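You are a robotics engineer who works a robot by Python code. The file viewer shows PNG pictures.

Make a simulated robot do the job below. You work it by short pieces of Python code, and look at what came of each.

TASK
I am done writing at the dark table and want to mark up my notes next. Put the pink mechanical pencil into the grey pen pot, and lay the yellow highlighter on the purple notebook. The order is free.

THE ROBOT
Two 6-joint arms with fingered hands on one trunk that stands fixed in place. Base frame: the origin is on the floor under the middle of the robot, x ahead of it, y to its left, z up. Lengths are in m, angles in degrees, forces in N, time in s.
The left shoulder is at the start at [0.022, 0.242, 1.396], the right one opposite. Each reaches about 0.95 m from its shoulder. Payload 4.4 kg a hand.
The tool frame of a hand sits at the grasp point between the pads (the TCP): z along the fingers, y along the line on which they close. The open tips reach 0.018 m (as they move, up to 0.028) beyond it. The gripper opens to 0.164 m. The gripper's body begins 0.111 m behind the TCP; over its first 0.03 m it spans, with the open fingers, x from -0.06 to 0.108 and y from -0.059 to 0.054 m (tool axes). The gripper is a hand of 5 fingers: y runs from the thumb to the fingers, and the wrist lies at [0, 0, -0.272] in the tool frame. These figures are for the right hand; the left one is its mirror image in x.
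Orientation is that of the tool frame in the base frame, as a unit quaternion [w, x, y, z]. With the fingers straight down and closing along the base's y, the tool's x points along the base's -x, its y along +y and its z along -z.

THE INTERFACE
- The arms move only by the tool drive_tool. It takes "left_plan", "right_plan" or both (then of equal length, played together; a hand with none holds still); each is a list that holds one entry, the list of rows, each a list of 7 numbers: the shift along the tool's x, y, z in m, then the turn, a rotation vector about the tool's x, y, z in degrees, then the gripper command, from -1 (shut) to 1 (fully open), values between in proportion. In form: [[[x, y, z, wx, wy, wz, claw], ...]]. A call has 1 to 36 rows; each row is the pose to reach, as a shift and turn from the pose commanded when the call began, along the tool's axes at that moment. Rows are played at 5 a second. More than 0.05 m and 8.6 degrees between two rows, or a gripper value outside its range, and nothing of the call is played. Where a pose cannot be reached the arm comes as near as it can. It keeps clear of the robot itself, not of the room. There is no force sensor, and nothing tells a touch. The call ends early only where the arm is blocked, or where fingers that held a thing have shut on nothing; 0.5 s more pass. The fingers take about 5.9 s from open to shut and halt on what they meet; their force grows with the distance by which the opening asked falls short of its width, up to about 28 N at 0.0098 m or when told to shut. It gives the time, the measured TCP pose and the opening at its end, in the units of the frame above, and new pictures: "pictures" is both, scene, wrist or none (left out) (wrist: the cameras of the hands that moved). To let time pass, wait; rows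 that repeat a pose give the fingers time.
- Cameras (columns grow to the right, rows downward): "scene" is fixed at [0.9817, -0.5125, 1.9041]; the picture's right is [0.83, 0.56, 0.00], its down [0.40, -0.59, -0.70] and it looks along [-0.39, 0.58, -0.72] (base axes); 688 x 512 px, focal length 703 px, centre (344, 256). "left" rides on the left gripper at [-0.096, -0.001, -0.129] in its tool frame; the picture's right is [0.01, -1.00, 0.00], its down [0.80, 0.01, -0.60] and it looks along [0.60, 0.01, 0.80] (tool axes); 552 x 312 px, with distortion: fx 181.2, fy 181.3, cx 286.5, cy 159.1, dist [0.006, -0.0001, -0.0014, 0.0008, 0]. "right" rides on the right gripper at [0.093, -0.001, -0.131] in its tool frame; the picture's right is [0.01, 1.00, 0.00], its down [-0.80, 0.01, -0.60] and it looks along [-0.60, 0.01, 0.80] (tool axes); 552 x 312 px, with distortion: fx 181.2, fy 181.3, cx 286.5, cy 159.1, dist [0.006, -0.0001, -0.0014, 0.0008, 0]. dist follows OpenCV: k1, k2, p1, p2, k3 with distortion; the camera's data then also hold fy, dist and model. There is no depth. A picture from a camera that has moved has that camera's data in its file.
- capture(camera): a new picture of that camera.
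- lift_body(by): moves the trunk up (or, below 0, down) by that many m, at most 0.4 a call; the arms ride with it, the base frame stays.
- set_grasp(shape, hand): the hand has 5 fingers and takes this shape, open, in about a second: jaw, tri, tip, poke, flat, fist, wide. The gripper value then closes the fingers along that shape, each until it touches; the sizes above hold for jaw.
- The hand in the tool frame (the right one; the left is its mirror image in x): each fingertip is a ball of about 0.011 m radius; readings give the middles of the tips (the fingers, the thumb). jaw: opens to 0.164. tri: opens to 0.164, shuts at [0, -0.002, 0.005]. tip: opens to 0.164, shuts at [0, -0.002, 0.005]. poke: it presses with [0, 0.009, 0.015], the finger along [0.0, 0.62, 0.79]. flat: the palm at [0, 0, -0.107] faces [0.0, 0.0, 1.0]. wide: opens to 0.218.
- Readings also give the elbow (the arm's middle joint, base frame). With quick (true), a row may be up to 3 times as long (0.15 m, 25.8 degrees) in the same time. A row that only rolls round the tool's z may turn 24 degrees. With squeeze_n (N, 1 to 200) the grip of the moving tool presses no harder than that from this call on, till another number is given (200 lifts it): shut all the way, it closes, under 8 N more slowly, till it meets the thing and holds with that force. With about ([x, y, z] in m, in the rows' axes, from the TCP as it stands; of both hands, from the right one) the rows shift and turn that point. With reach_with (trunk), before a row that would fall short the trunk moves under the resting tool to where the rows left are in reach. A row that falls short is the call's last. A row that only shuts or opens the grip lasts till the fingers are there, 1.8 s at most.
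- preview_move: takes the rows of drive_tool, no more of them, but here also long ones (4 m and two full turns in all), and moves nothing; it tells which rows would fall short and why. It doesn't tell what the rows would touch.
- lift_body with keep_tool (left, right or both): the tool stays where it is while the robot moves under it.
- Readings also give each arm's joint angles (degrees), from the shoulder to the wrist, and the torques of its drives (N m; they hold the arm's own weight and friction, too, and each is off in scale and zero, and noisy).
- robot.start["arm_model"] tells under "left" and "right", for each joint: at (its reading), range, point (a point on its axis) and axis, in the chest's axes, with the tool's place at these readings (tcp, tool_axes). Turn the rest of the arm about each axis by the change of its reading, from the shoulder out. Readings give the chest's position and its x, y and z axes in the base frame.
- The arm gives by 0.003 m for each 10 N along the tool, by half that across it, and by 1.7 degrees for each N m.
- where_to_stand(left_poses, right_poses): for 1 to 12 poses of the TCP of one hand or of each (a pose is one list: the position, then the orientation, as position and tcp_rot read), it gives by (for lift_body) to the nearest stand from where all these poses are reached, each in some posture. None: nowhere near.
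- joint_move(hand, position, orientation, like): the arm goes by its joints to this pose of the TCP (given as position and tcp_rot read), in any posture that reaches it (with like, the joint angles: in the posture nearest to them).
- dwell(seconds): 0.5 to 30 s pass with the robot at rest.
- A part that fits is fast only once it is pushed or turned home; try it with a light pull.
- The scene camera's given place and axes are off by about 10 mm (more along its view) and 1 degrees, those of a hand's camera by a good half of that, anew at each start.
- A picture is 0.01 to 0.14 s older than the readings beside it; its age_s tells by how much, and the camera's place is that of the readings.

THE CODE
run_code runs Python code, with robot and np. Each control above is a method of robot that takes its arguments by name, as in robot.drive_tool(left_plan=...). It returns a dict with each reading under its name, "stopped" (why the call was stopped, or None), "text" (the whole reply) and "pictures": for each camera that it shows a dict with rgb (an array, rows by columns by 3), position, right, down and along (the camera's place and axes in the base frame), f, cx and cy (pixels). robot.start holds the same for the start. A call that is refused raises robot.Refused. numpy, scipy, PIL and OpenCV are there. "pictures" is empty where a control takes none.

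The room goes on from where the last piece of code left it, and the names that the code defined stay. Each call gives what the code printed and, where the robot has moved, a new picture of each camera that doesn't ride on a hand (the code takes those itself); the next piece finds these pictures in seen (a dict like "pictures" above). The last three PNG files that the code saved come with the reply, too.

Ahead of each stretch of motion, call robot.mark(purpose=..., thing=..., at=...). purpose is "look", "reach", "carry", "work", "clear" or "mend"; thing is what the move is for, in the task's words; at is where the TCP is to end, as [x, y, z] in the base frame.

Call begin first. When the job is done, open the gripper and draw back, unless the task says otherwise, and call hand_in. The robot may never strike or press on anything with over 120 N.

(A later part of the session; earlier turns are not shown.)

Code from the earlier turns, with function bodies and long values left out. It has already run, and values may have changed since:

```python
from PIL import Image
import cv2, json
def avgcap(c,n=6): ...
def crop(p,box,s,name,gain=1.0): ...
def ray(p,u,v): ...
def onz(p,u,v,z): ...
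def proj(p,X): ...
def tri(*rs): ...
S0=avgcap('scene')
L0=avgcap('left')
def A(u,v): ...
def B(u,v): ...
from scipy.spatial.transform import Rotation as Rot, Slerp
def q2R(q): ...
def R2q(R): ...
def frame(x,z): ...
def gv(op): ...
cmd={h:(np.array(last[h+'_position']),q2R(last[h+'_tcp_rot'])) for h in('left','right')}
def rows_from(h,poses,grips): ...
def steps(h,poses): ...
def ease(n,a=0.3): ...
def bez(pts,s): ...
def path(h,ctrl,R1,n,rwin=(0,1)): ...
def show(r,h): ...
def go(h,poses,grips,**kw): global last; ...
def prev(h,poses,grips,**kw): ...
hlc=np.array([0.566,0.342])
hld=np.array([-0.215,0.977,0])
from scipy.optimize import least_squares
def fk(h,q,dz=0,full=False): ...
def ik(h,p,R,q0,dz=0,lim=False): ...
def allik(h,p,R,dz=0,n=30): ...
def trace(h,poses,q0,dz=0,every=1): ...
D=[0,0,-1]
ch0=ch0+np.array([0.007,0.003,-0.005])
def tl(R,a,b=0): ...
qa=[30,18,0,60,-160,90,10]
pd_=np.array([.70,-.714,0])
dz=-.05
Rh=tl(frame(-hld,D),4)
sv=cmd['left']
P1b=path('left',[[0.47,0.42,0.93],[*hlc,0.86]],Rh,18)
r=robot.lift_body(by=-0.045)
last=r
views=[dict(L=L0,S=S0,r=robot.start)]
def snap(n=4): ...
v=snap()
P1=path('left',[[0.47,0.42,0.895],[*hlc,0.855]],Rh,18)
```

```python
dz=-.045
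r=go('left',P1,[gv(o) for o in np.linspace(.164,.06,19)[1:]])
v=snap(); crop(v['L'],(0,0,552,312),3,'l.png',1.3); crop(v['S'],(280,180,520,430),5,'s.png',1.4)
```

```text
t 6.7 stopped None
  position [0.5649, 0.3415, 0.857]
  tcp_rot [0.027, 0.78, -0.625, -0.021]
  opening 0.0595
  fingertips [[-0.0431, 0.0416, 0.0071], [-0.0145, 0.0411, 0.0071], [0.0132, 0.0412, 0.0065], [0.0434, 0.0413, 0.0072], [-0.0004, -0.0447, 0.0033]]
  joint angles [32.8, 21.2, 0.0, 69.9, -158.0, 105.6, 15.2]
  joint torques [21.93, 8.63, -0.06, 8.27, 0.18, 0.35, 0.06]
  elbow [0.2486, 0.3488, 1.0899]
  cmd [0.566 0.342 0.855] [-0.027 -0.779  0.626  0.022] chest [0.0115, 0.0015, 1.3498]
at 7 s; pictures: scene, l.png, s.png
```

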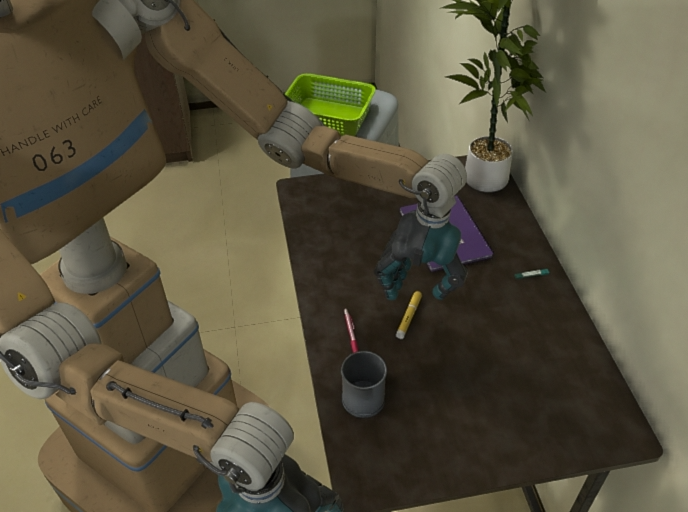

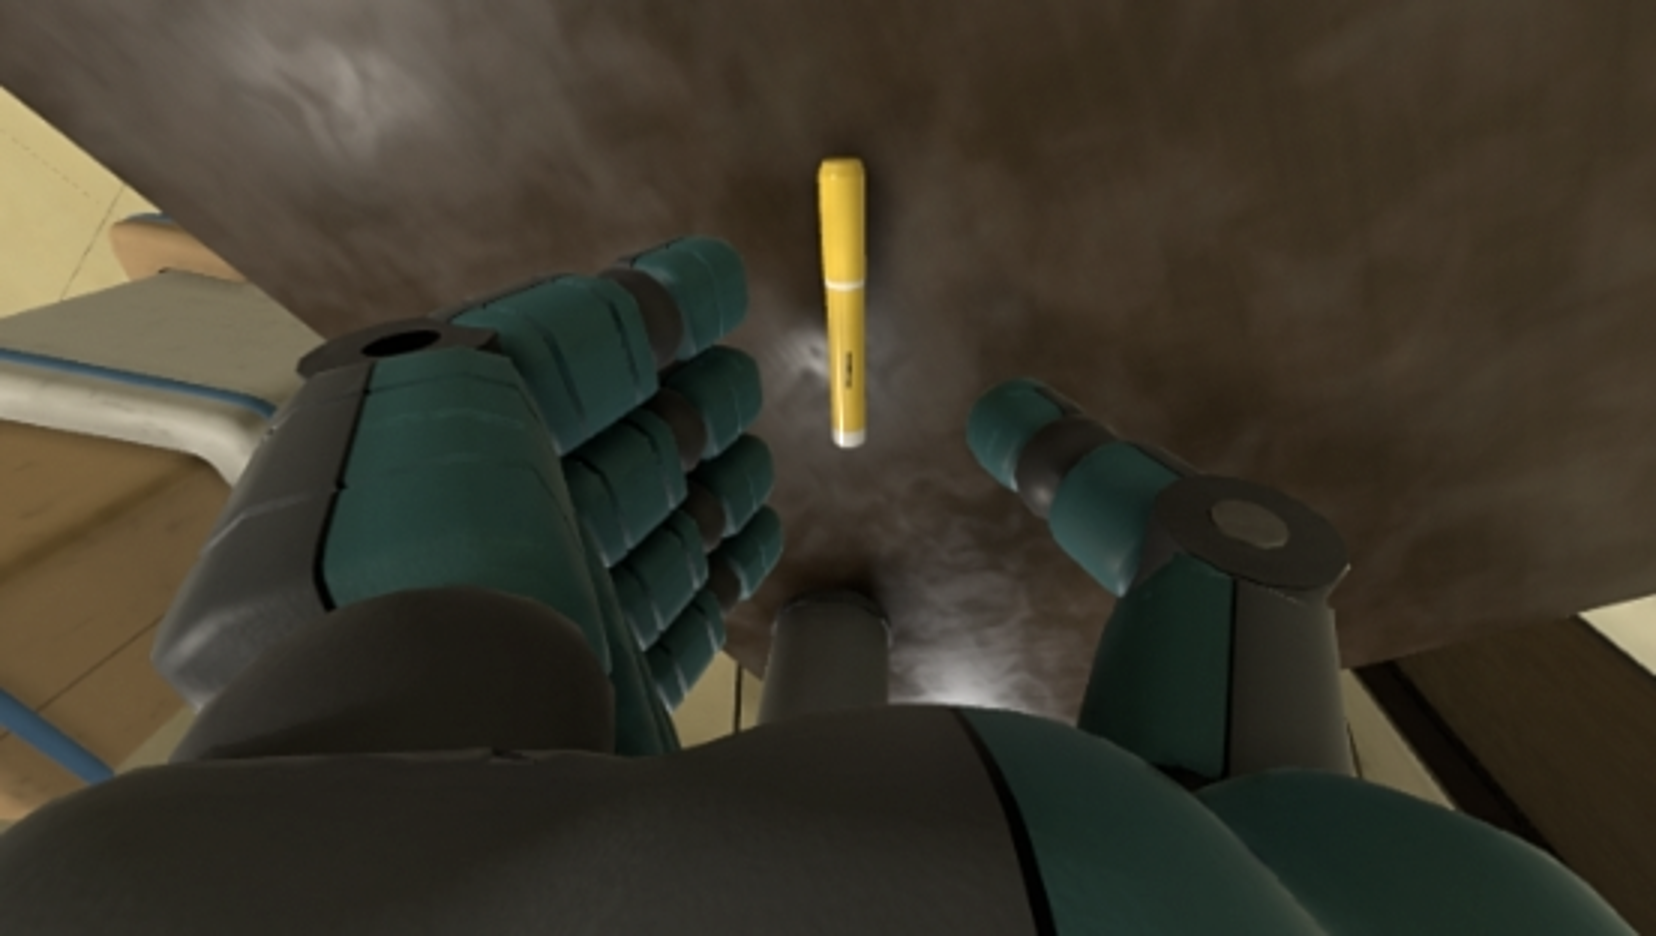

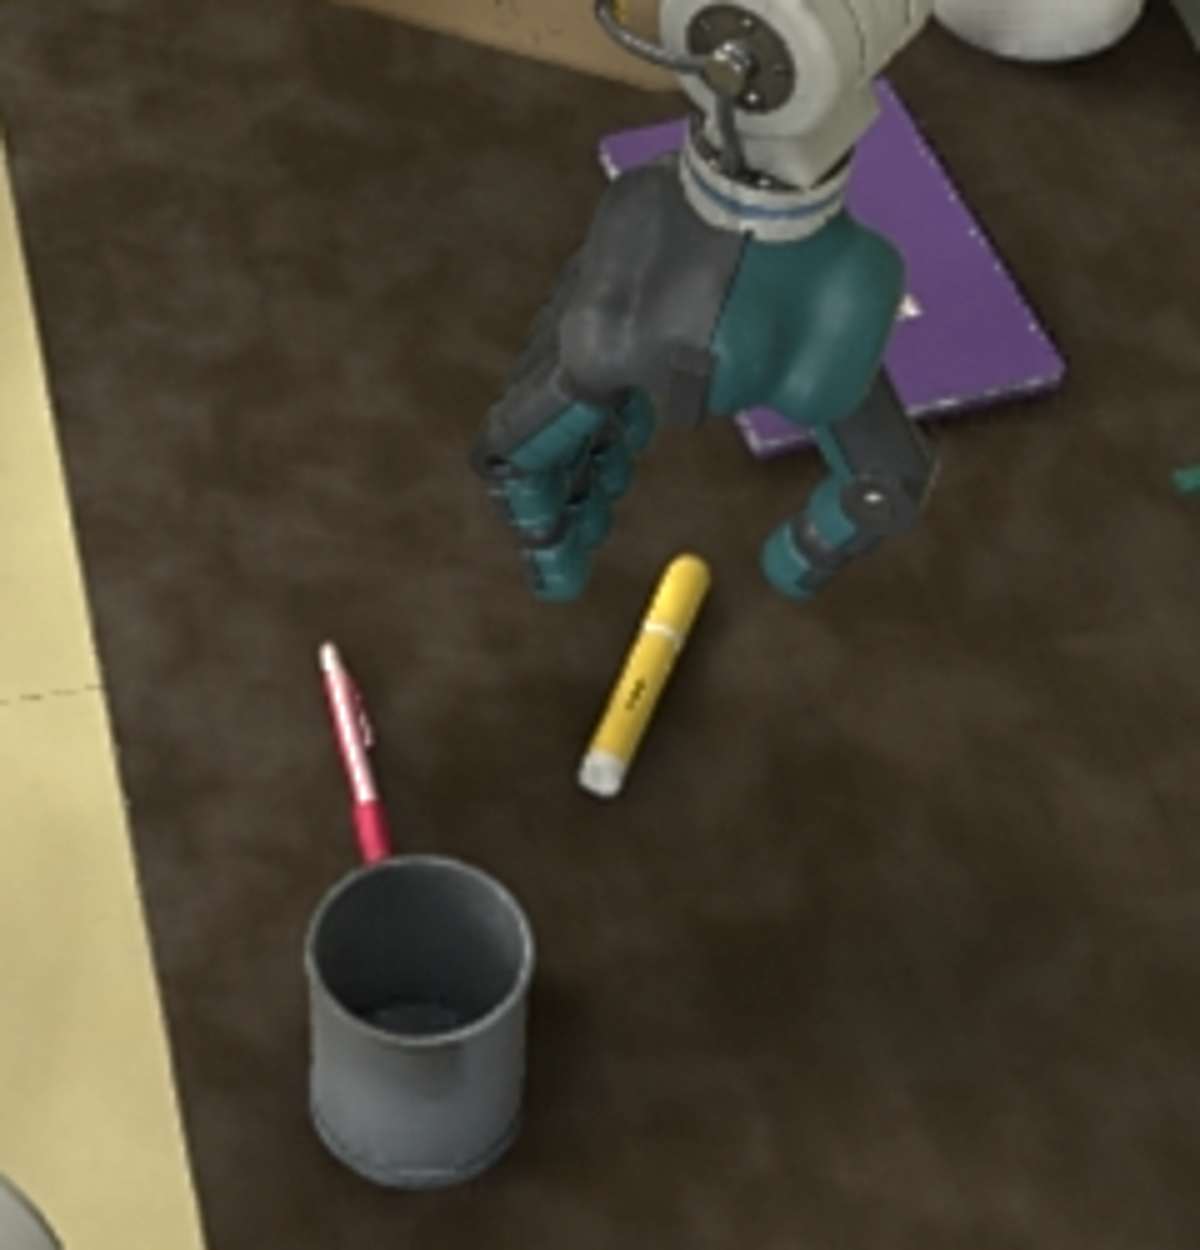

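```python
from PIL import ImageDraw
def tipsW(r,h='left'):
    return q2R(r[h+'_tcp_rot']).apply(np.array(r[h+'_fingertips']))+np.array(r[h+'_position'])
def sph(p,c,rad):
    d=c-p['position'];L=np.linalg.norm(d);d=d/L;a=np.cross(d,[0.3,0.2,1]);a/=np.linalg.norm(a);b=np.cross(d,a)
    t=np.linspace(0,2*np.pi,40); rr=rad*L/np.sqrt(L*L-rad*rad)
    return proj(p,c+rr*(np.outer(np.cos(t),a)+np.outer(np.sin(t),b)))
def over(p,box,s,name,curves=(),pts=(),gain=1.5):
    crop(p,box,s,name,gain); im=Image.open(name); d=ImageDraw.Draw(im)
    T=lambda uv:((uv[0]+.5-box[0])*s,(uv[1]+.5-box[1])*s)
    for c in curves: d.line([T(x) for x in c],fill=(255,0,0),width=1)
    for x in pts:
        a,b=T(x); d.line([a-5,b,a+5,b],fill=(0,255,255)); d.line([a,b-5,a,b+5],fill=(0,255,255))
    im.save(name)
v=views[2]
over(v['L'],(190,40,370,220),7,'l.png',[sph(v['L'],c,.011) for c in tipsW(v['r'])])
over(v['S'],(360,240,480,345),10,'s.png',[sph(v['S'],c,.011) for c in tipsW(v['r'])])
v0=views[0]
over(v0['S'],(335,85,445,185),10,'s0.png',[sph(v0['S'],c,.011) for c in tipsW(v0['r'])])
def C3(u,w): return (u/3-.5,w/3-.5)
print('ring top',tri(ray(S0,*A(742,288)),ray(v['L'],*C3(845,286))))
for z in(.755,.76,.765): print(onz(v['L'],*C3(842,160),z),onz(v['L'],*C3(848,438),z),onz(v['L'],*C3(832,590),z-.008))
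```

```text
ring top (array([0.553 , 0.3643, 0.7579]), [np.float64(0.006922222780457535), np.float64(0.006922222780457247)])
[0.5367 0.4056 0.755 ] [0.5619 0.2873 0.755 ] [0.5744 0.1642 0.747 ]
[0.537  0.4063 0.76  ] [0.5617 0.2905 0.76  ] [0.574  0.1699 0.752 ]
[0.5374 0.407  0.765 ] [0.5615 0.2938 0.765 ] [0.5735 0.1756 0.757 ]
at 7 s; pictures: l.png, s.png, s0.png
```

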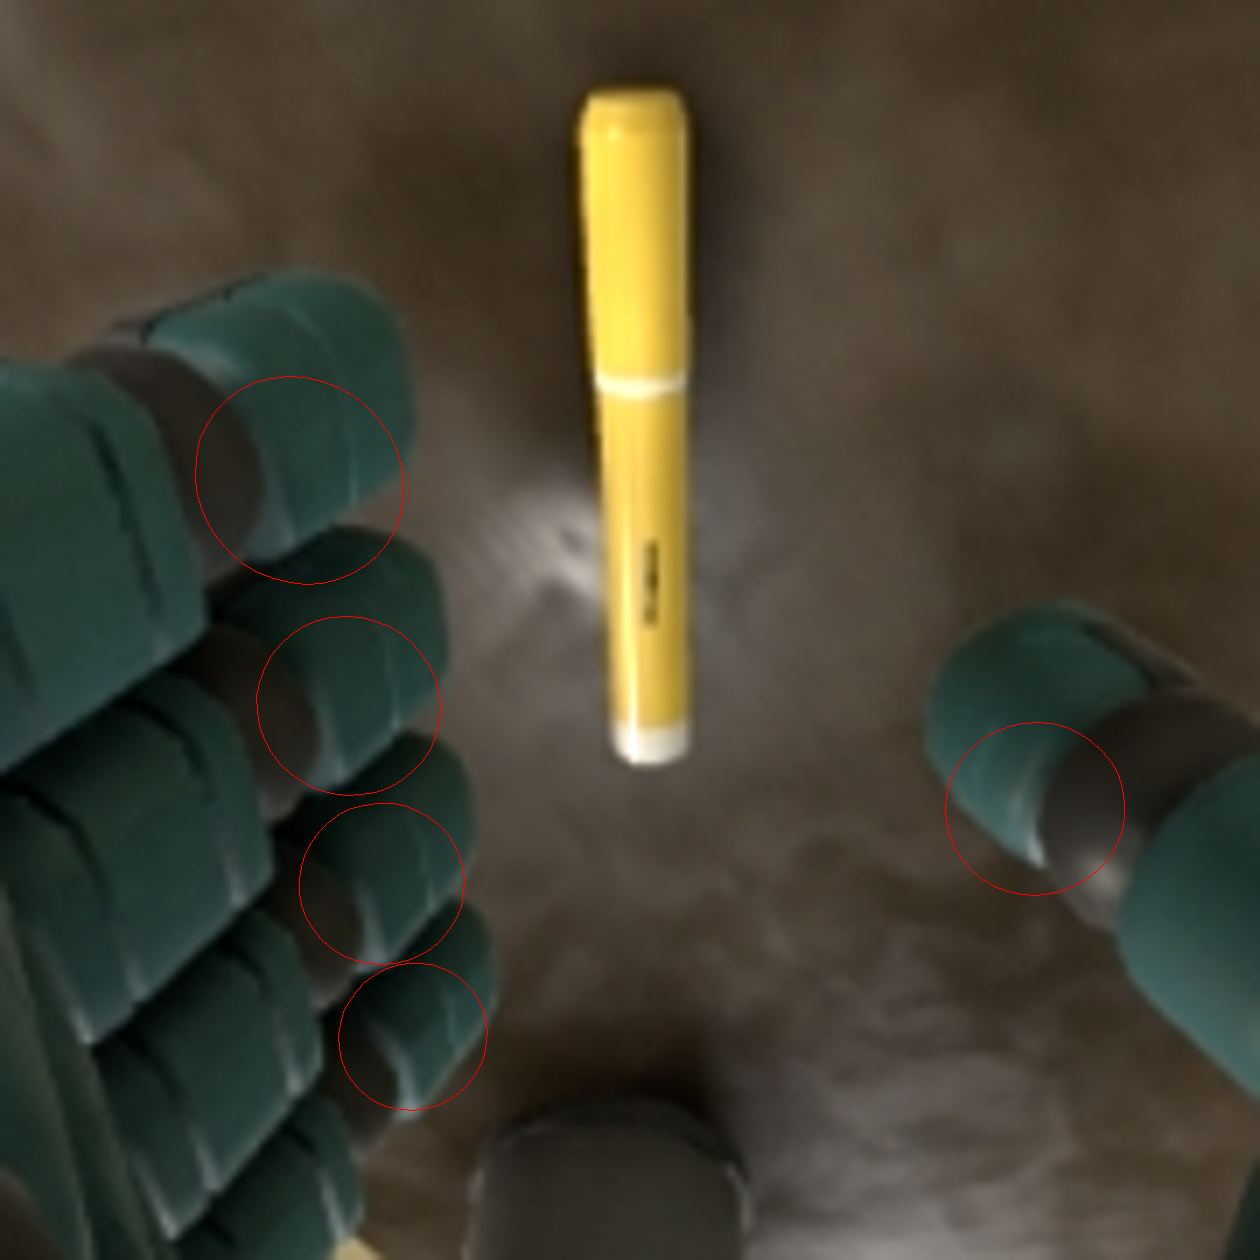

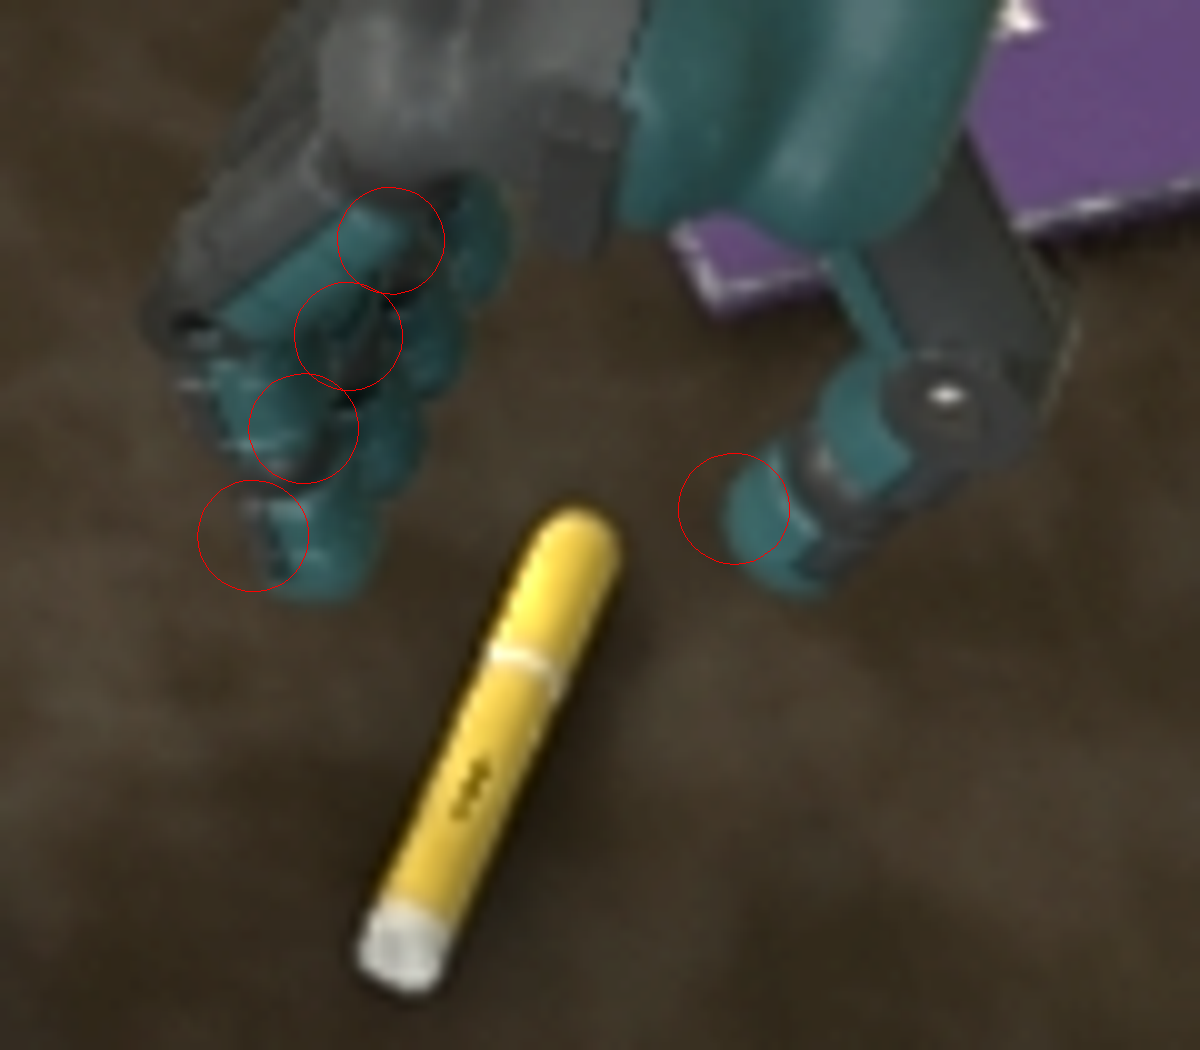

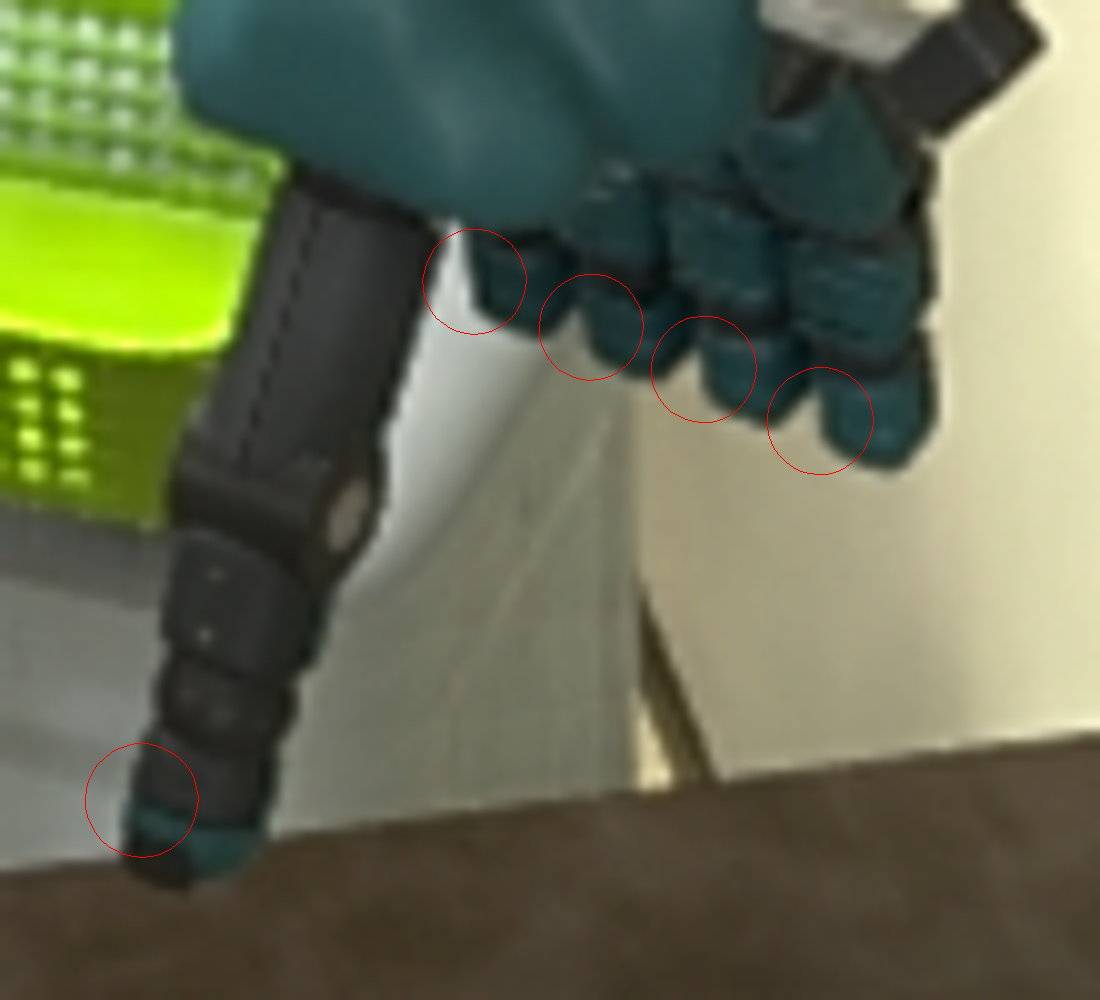

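```python
from scipy import ndimage as ndi
def ortho(p,z,x0=0.1,x1=0.9,y0=0.05,y1=0.85,res=.001):
    xs=np.arange(x0,x1,res);ys=np.arange(y0,y1,res);X,Y=np.meshgrid(xs,ys)
    P=np.stack([X.ravel(),Y.ravel(),np.full(X.size,z)],1)
    uv=fproj(p,P).reshape(*X.shape,2).astype(np.float32)
    return cv2.remap(p['rgb'],uv[...,0],uv[...,1],cv2.INTER_CUBIC),uv
def fproj(p,X):
    X=np.atleast_2d(X)-p['position']; w=X@p['along']; w=np.where(w>.01,w,.01); x=X@p['right']/w; y=X@p['down']/w
    if 'dist' in p:
        k1,k2,p1,p2,_=p['dist']; r2=np.minimum(x*x+y*y,10); g=1+k1*r2+k2*r2*r2
        x,y=x*g+2*p1*x*y+p2*(r2+2*x*x), y*g+p1*(r2+2*y*y)+2*p2*x*y
        return np.stack([p['cx']+p['f']*x,p['cy']+p['fy']*y],1)
    return np.stack([p['cx']+p['f']*x,p['cy']+p['f']*y],1)
def bp(im,a=2.5,b=12):
    g=np.log(im.astype(float).mean(2)+5); return ndi.gaussian_filter(g,a)-ndi.gaussian_filter(g,b)
os_=[ortho(p,.75)[0] for p in(S0,views[0]['L'],views[1]['L'],views[2]['L'])]
bs=[np.clip(128+bp(o)*900,0,255).astype(np.uint8) for o in os_]
Image.fromarray(np.vstack([np.hstack(bs[:2]),np.hstack(bs[2:])])).save('o.png')
over(v0['L'],(110,60,450,220),4,'l0.png',[sph(v0['L'],c,rr) for c,rr in zip(tipsW(v0['r']),[.011]*4+[.014])],gain=2)
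```

```text
at 7 s; pictures: o.png, l0.png
```

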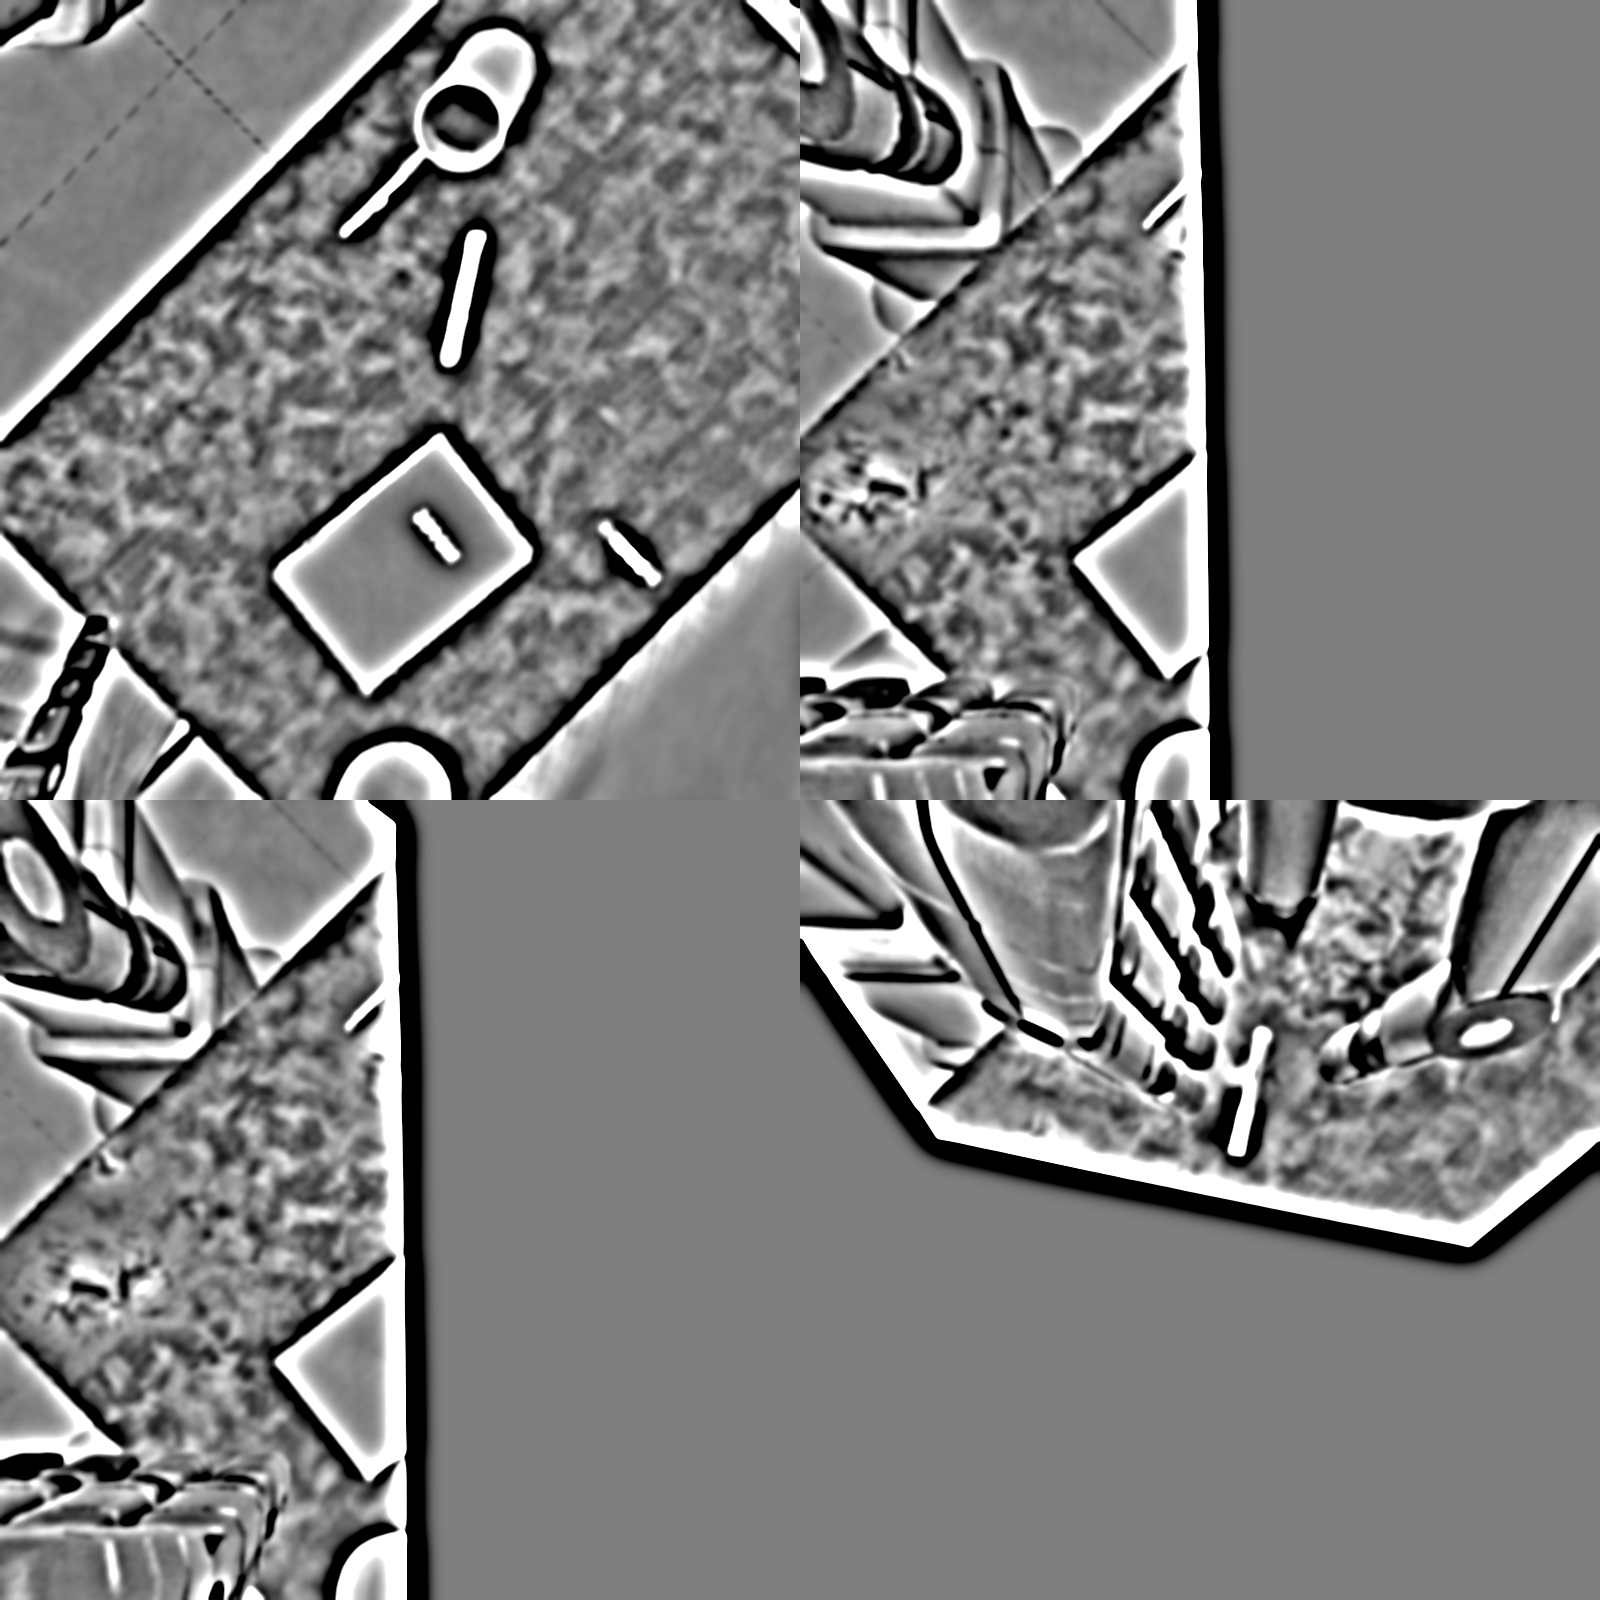

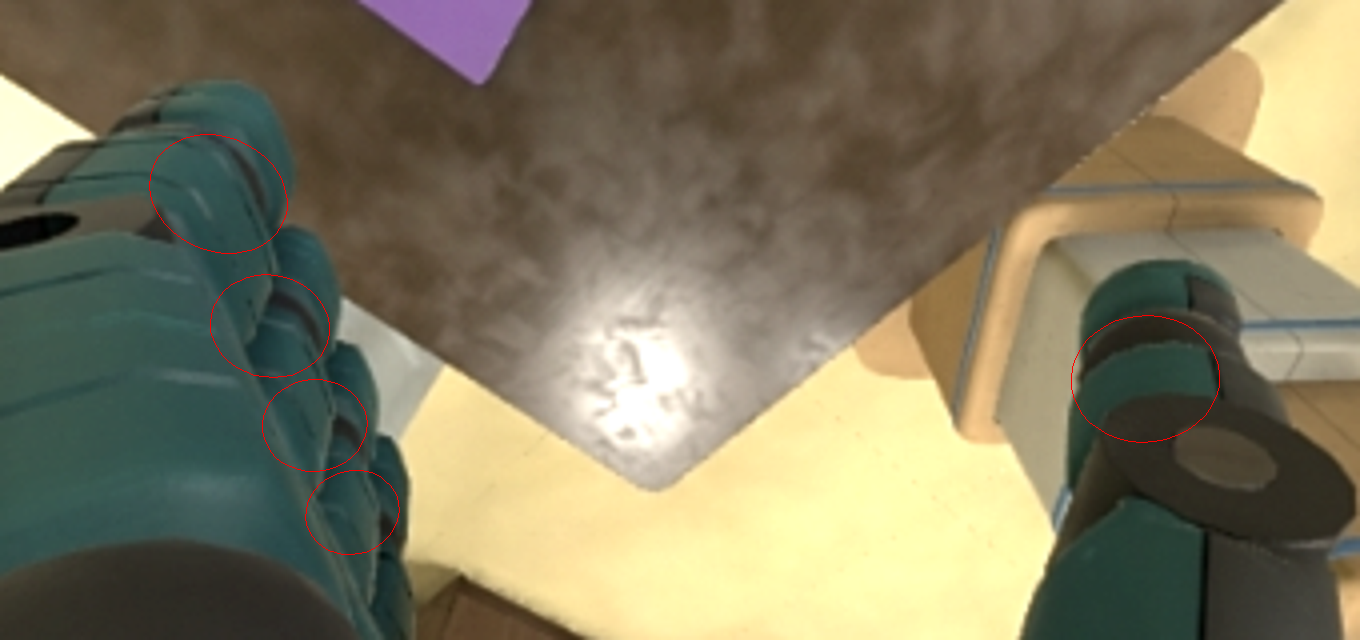

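```python
def adjS(p,x):
    q=dict(p); R=cv2.Rodrigues(np.radians(x[3:6]))[0]; q['position']=p['position']+x[:3]*1e-3
    for k in('right','down','along'): q[k]=R@p[k]
    return q
def adjL(p,x):
    M=np.stack([p['right'],p['down'],p['along']],1); q=dict(p); q['position']=p['position']+M@x[:3]*1e-3
    M=M@cv2.Rodrigues(np.radians(x[3:6]))[0]
    q['right'],q['down'],q['along']=M.T; return q
def tabmask(o):
    f=ndi.gaussian_filter(o.astype(float),(1,1,0)); R_,G,B_=f[...,0],f[...,1],f[...,2]
    return (R_>G*1.06)&(R_<G*1.5)&(G>B_*1.03)&(R_>22)&(R_<95)
def bpm(o,m,a=2,b=10):
    g=np.log(o.astype(float).mean(2)+5); m=m.astype(float)
    G=lambda s: ndi.gaussian_filter(g*m,s)/(ndi.gaussian_filter(m,s)+1e-6)
    return ((G(a)-G(b))*m).astype(np.float32)
def matches(Sp,Lp,z,sr=25,hw=28,st=20,th=.62):
    a,ua=ortho(Sp,z); b,ub=ortho(Lp,z)
    ma=ndi.binary_erosion(tabmask(a),iterations=4); mb=ndi.binary_erosion(tabmask(b),iterations=4)
    A_=bpm(a,ma);B_=bpm(b,mb); out=[]
    for i in range(hw+sr,800-hw-sr,st):
        for j in range(hw+sr,800-hw-sr,st):
            if mb[i-hw:i+hw+1,j-hw:j+hw+1].mean()<.9 or ma[i-hw:i+hw+1,j-hw:j+hw+1].mean()<.8: continue
            c=cv2.matchTemplate(A_[i-hw-sr:i+hw+sr+1,j-hw-sr:j+hw+sr+1],B_[i-hw:i+hw+1,j-hw:j+hw+1],cv2.TM_CCOEFF_NORMED)
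            k,l=np.unravel_index(c.argmax(),c.shape)
            if c[k,l]<th or k in(0,2*sr) or l in(0,2*sr): continue
            dk=.5*(c[k-1,l]-c[k+1,l])/(c[k-1,l]-2*c[k,l]+c[k+1,l]); dl=.5*(c[k,l-1]-c[k,l+1])/(c[k,l-1]-2*c[k,l]+c[k,l+1])
            X=[0.1+(j+l+dl-sr)*1e-3,0.05+(i+k+dk-sr)*1e-3,z]
            out.append([*fproj(Sp,np.array(X))[0],*ub[i,j],c[k,l]])
    return np.array(out)
M={i:matches(S0,views[i]['L'],.75) for i in range(3)}
print({i:len(m) for i,m in M.items()})
def cp(box,s,u,w): return (box[0]+u/s-.5,box[1]+w/s-.5)
sil=[]
for f,k,u,w in [(0,0,305,271),(0,1,414,400),(1,0,350,526),(1,1,449,630),(2,0,410,733),(2,1,474,820),(3,1,496,970),(4,2,1055,602),(4,3,925,720)]: sil.append((2,f,k,cp((190,40),7,u,w)))
for f,k,u,w in [(0,0,225,80),(0,1,296,170),(1,0,290,227),(1,1,342,305),(2,0,345,343),(2,1,378,410),(3,0,385,435),(3,1,410,500),(4,2,1165,260),(4,3,1080,325)]: sil.append((0,f,k,cp((110,60),4,u,w)))
stip=[(2,f,cp((360,240),10,u,w)) for f,u,w in[(3,318,548),(2,370,443),(1,413,345),(0,457,250),(4,795,527)]]+[(0,f,cp((335,85),10,u,w)) for f,u,w in[(0,880,415),(1,755,370),(2,640,325),(3,528,282),(4,195,818)]]
def onzv(p,uv,z):
    d=p['along']+np.outer((uv[:,0]-p['cx'])/p['f'],p['right'])+np.outer((uv[:,1]-p['cy'])/p['f'],p['down'])
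    return p['position']+d*((z-p['position'][2])/d[:,2])[:,None]
def cams(x):
    return adjS(S0,x[:6]),[adjL(v['L'],x[6:12]+x[17+6*i:23+6*i]) for i,v in enumerate(views)],.75+x[12]*1e-3
def res(x,parts=False,wsil=1):
    Sp,Ls,z=cams(x); o={}
    for i,m in M.items():
        if len(m): o['m%d'%i]=((fproj(Ls[i],onzv(Sp,m[:,:2],z))-m[:,2:4])/1.2).ravel()
    T={i:tipsW(v['r']) for i,v in enumerate(views)}
    rr=[]
    for i,f,k,uv in sil:
        c,d=ray(adjL(views[i]['L'],x[6:12]),*uv); rr.append((np.linalg.norm(np.cross(T[i][f]-c,d))*1e3-x[13+k])/.7*wsil)
    o['sil']=np.array(rr)
    o['stip']=np.concatenate([(fproj(Sp,T[i][f])[0]-uv)/1.0 for i,f,uv in stip])
    o['prior']=np.r_[x[:3]/12,x[3:6]/1,x[6:9]/6,x[9:12]/.6,(x[13:17]-[12.5,11,15,14])/[1.5,.7,1.5,.7],x[17:]/np.tile([.5,.5,.5,.12,.12,.12],len(views))]
    return o if parts else np.concatenate(list(o.values()))
def solve(x0,**kw):
    x0=np.r_[x0,np.zeros(17+6*len(views)-len(x0))]
    s=least_squares(res,x0,loss='soft_l1',kwargs=kw); sd=np.sqrt(np.diag(np.linalg.inv(s.jac.T@s.jac)))
    print('S',s.x[:6],'L',s.x[6:12],'z',s.x[12],'+-',sd[12],'r',s.x[13:17]); print(' sd',sd[:12]); print({k:round(float(np.sqrt(np.mean(v**2))),2) for k,v in res(s.x,True).items()}); return s.x
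x0=np.r_[np.zeros(7),8,np.zeros(5),12.5,11,15,14]
xa=solve(x0,wsil=0); X=solve(x0)
```

```text
{0: 200, 1: 177, 2: 75}
S [-5.1021  8.1112 -4.4577 -0.3661  0.4741  0.1001] L [-2.2862 11.2983  1.262  -0.1292  0.4014  0.8231] z 1.9848981494780507 +- 1.4605489809011651 r [12.5 11.  15.  14. ]
 sd [5.137  3.5306 4.513  0.1057 0.1025 0.2521 0.8853 1.4624 1.0395 0.1997
 0.1882 0.2256]
{'m0': 0.19, 'm1': 0.2, 'm2': 0.44, 'sil': 2.98, 'stip': 0.41, 'prior': 0.57}
S [-7.9176  7.5028 -5.7557 -0.3337  0.4643 -0.038 ] L [-2.5128  9.1769  0.6719 -0.328   0.2677  0.9307] z 1.6427469830252774 +- 1.3261822659555738 r [12.4182 11.6605 14.8046 14.1867]
 sd [4.5349 3.3832 4.5005 0.1052 0.1032 0.2074 0.703  1.1134 0.7939 0.1869
 0.1662 0.184 ]
{'m0': 0.2, 'm1': 0.21, 'm2': 0.44, 'sil': 1.35, 'stip': 0.41, 'prior': 0.64}
at 7 s; pictures: none, as the robot has not moved
```

```python
Sp,Ls,zt=cams(X)
def c7(u,w): return cp((190,40),7,u,w)
print('ring top',tri(ray(Sp,*A(742,288)),ray(Ls[2],*c7(641,388))))
for a,b in[((578,130),(689,130)),((592,340),(692,340)),((603,500),(690,500)),((611,720),(691,720))]:
    p,q=onz(Ls[2],*c7(*a),zt+.009),onz(Ls[2],*c7(*b),zt+.009); print((p+q)/2,np.linalg.norm(p-q))
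print('L ends',onz(Ls[2],*c7(633,92),zt+.009),onz(Ls[2],*c7(651,764),zt+.017))
print('S hl',onz(Sp,*A(790,180),zt+.009),onz(Sp,*A(640,527),zt+.009))
print('pen end',onz(Sp,*A(203,308),zt+.005),'grip start',onz(Sp,*A(268,563),zt+.005),'vis',onz(Sp,*A(286,655),zt+.005))
for n,s,l in [('nb',B(140,475),cp((140,0),4,361,325)),('nb2',B(540,388),cp((140,0),4,68,117)),('pen',A(203,312),cp((140,0),4,1013,157))]:
    print(n,tri(ray(Sp,*s),ray(Ls[0],*l)))
nb=np.array([onz(Sp,*B(*c),zt+.011) for c in [(140,475),(540,388),(793,795),(362,903)]]);print(nb,nb.mean(0))
print('pot front bottom',onz(Sp,*A(348,1182),zt),'from L',onz(Ls[2],*c7(615,1098),zt))
for h in [.09,.1,.11]:
    pts=[onz(Sp,*A(*c),zt+h) for c in [(350,650),(350,952),(170,800),(532,800)]]
    print(h,pts[1],np.mean(pts,0),np.linalg.norm(pts[0]-pts[1]),np.linalg.norm(pts[2]-pts[3]))
crop(S0,(420,240,500,280),16,'n.png',1.6)
```

```text
ring top (array([0.5493, 0.3539, 0.7673]), [np.float64(0.0002452485021748854), np.float64(0.000245248502174903)])
[0.5405 0.3915 0.7606] 0.01780486087739015
[0.5476 0.3599 0.7606] 0.017606721003261196
[0.5537 0.3312 0.7606] 0.016550519564383977
[0.5634 0.2833 0.7606] 0.017113176789400893
L ends [0.5396 0.3966 0.7606] [0.565  0.2776 0.7686]
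S hl [0.5387 0.3987 0.7606] [0.5655 0.2765 0.7606]
pen end [0.431  0.2774 0.7566] grip start [0.4917 0.2172 0.7566] vis [0.5113 0.1959 0.7566]
nb (array([0.3676, 0.6051, 0.764 ]), [np.float64(0.00010790332869479667), np.float64(0.00010790332869467232)])
nb2 (array([0.4605, 0.7195, 0.7649]), [np.float64(0.0005467717455475485), np.float64(0.0005467717455473031)])
pen (array([0.4329, 0.2755, 0.7579]), [np.float64(0.00046974200639087686), np.float64(0.0004697420063911638)])
[[0.3668 0.6064 0.7626]
 [0.4598 0.7225 0.7626]
 [0.6206 0.5907 0.7626]
 [0.5288 0.4726 0.7626]] [0.494  0.598  0.7626]
pot front bottom [0.6043 0.0816 0.7516] from L [0.5766 0.152  0.7516]
0.09 [0.6021 0.0843 0.8416] [0.5799 0.1184 0.8416] 0.08214308891826977 0.0817684383553896
0.1 [0.6056 0.0787 0.8516] [0.5837 0.1125 0.8516] 0.08136573516983213 0.08099463007892341
0.11 [0.6091 0.0731 0.8616] [0.5874 0.1066 0.8616] 0.08058838142139448 0.08022082180245714
at 7 s; pictures: n.png
```

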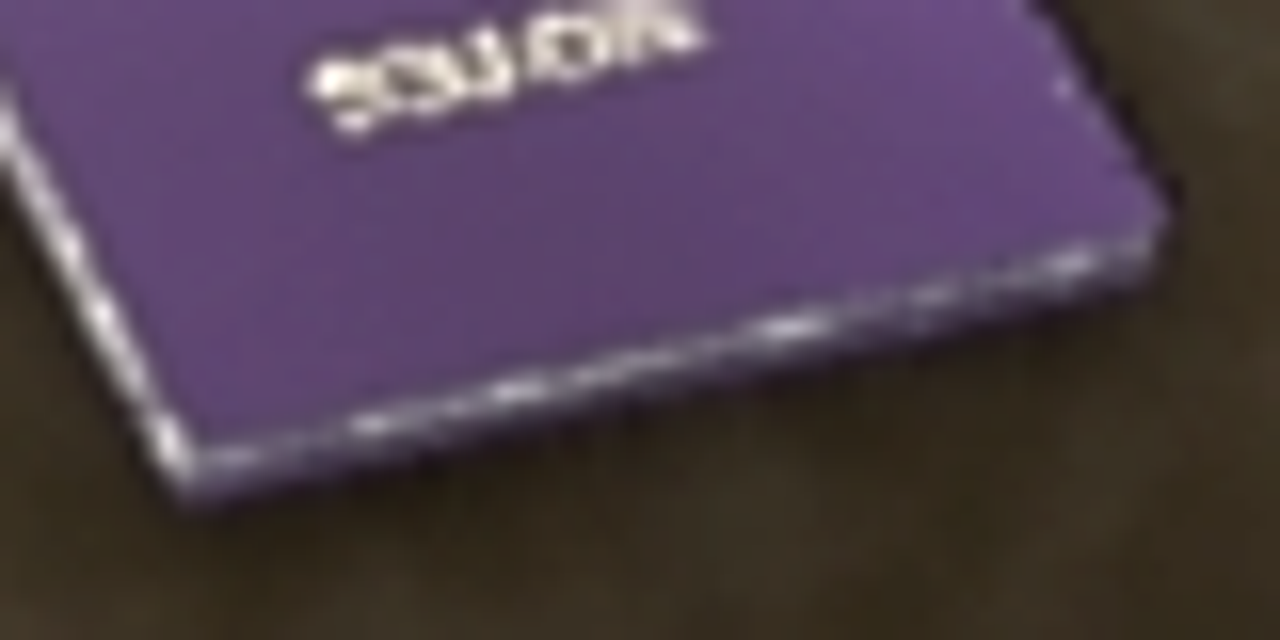

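```python
hlc=np.array([0.5523,0.337]); Rh=frame([0.207,-0.978,0],D)
Pt=path('left',[[*hlc,0.83],[*hlc,0.770]],Rh,6); rp=robot.preview_move(left_plan=[rows_from('left',Pt,gv(.04))]); print(rp['text'])
if 'every row' in rp['text']:
    robot.mark(purpose='reach',thing='yellow highlighter',at=[*map(float,hlc),0.772])
    P=path('left',[[*hlc,0.83],[*hlc,0.79]],Rh,6)
    r=go('left',P,[gv(o) for o in np.linspace(.06,.036,7)[1:]])
    v=snap(); crop(v['L'],(0,0,552,312),3,'l.png',1.3)
    M[3]=matches(Sp,adjL(v['L'],X[6:12]),zt,sr=8,hw=20,st=14); print(len(M[3]))
    X=solve(X); Sp,Ls,zt=cams(X)
    over(Ls[3],(190,20,370,220),6,'l2.png',[sph(Ls[3],c,rr) for c,rr in zip(tipsW(v['r']),[.011]*4+[.014])]+[fproj(Ls[3],np.array([[.5396,.3966,zt+.0085],[.565,.2776,zt+.0085]]))])
```

```text
every row is in reach
left fingertips at the last pose, as now bent (base frame): [[0.502, 0.37, 0.764], [0.508, 0.341, 0.764], [0.514, 0.314, 0.764], [0.52, 0.286, 0.764], [0.594, 0.345, 0.769]]
t 8.3 stopped None
  position [0.55, 0.3374, 0.7918]
  tcp_rot [-0.002, 0.777, -0.63, -0.001]
  opening 0.0379
  fingertips [[-0.043, 0.0297, 0.0062], [-0.0145, 0.0305, 0.0062], [0.0139, 0.0301, 0.0069], [0.0423, 0.0301, 0.0058], [0.0006, -0.0321, 0.0031]]
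  joint angles [26.6, 17.9, 0.0, 70.0, -162.3, 95.8, 13.6]
  joint torques [19.52, 7.4, -0.25, 9.16, 0.01, 0.23, 0.07]
  elbow [0.2158, 0.3335, 1.0651]
  cmd [0.5523 0.337  0.79  ] [ 0.    -0.777  0.63  -0.   ] chest [0.0112, 0.0012, 1.3498]
199
S [-6.7237  8.208  -4.5823 -0.3817  0.4845 -0.0051] L [-2.8137  9.6039  1.0433 -0.2591  0.3045  0.9539] z 1.3491112869314965 +- 1.1808587191833757 r [12.1481 11.6045 14.5202 14.321 ]
 sd [4.0817 2.932  3.9368 0.0836 0.0855 0.2003 0.5357 0.9131 0.7161 0.1276
 0.1407 0.1723]
{'m0': 0.2, 'm1': 0.2, 'm2': 0.44, 'm3': 0.84, 'sil': 1.43, 'stip': 0.4, 'prior': 0.61}
at 8 s; pictures: scene, l.png, l2.png
```

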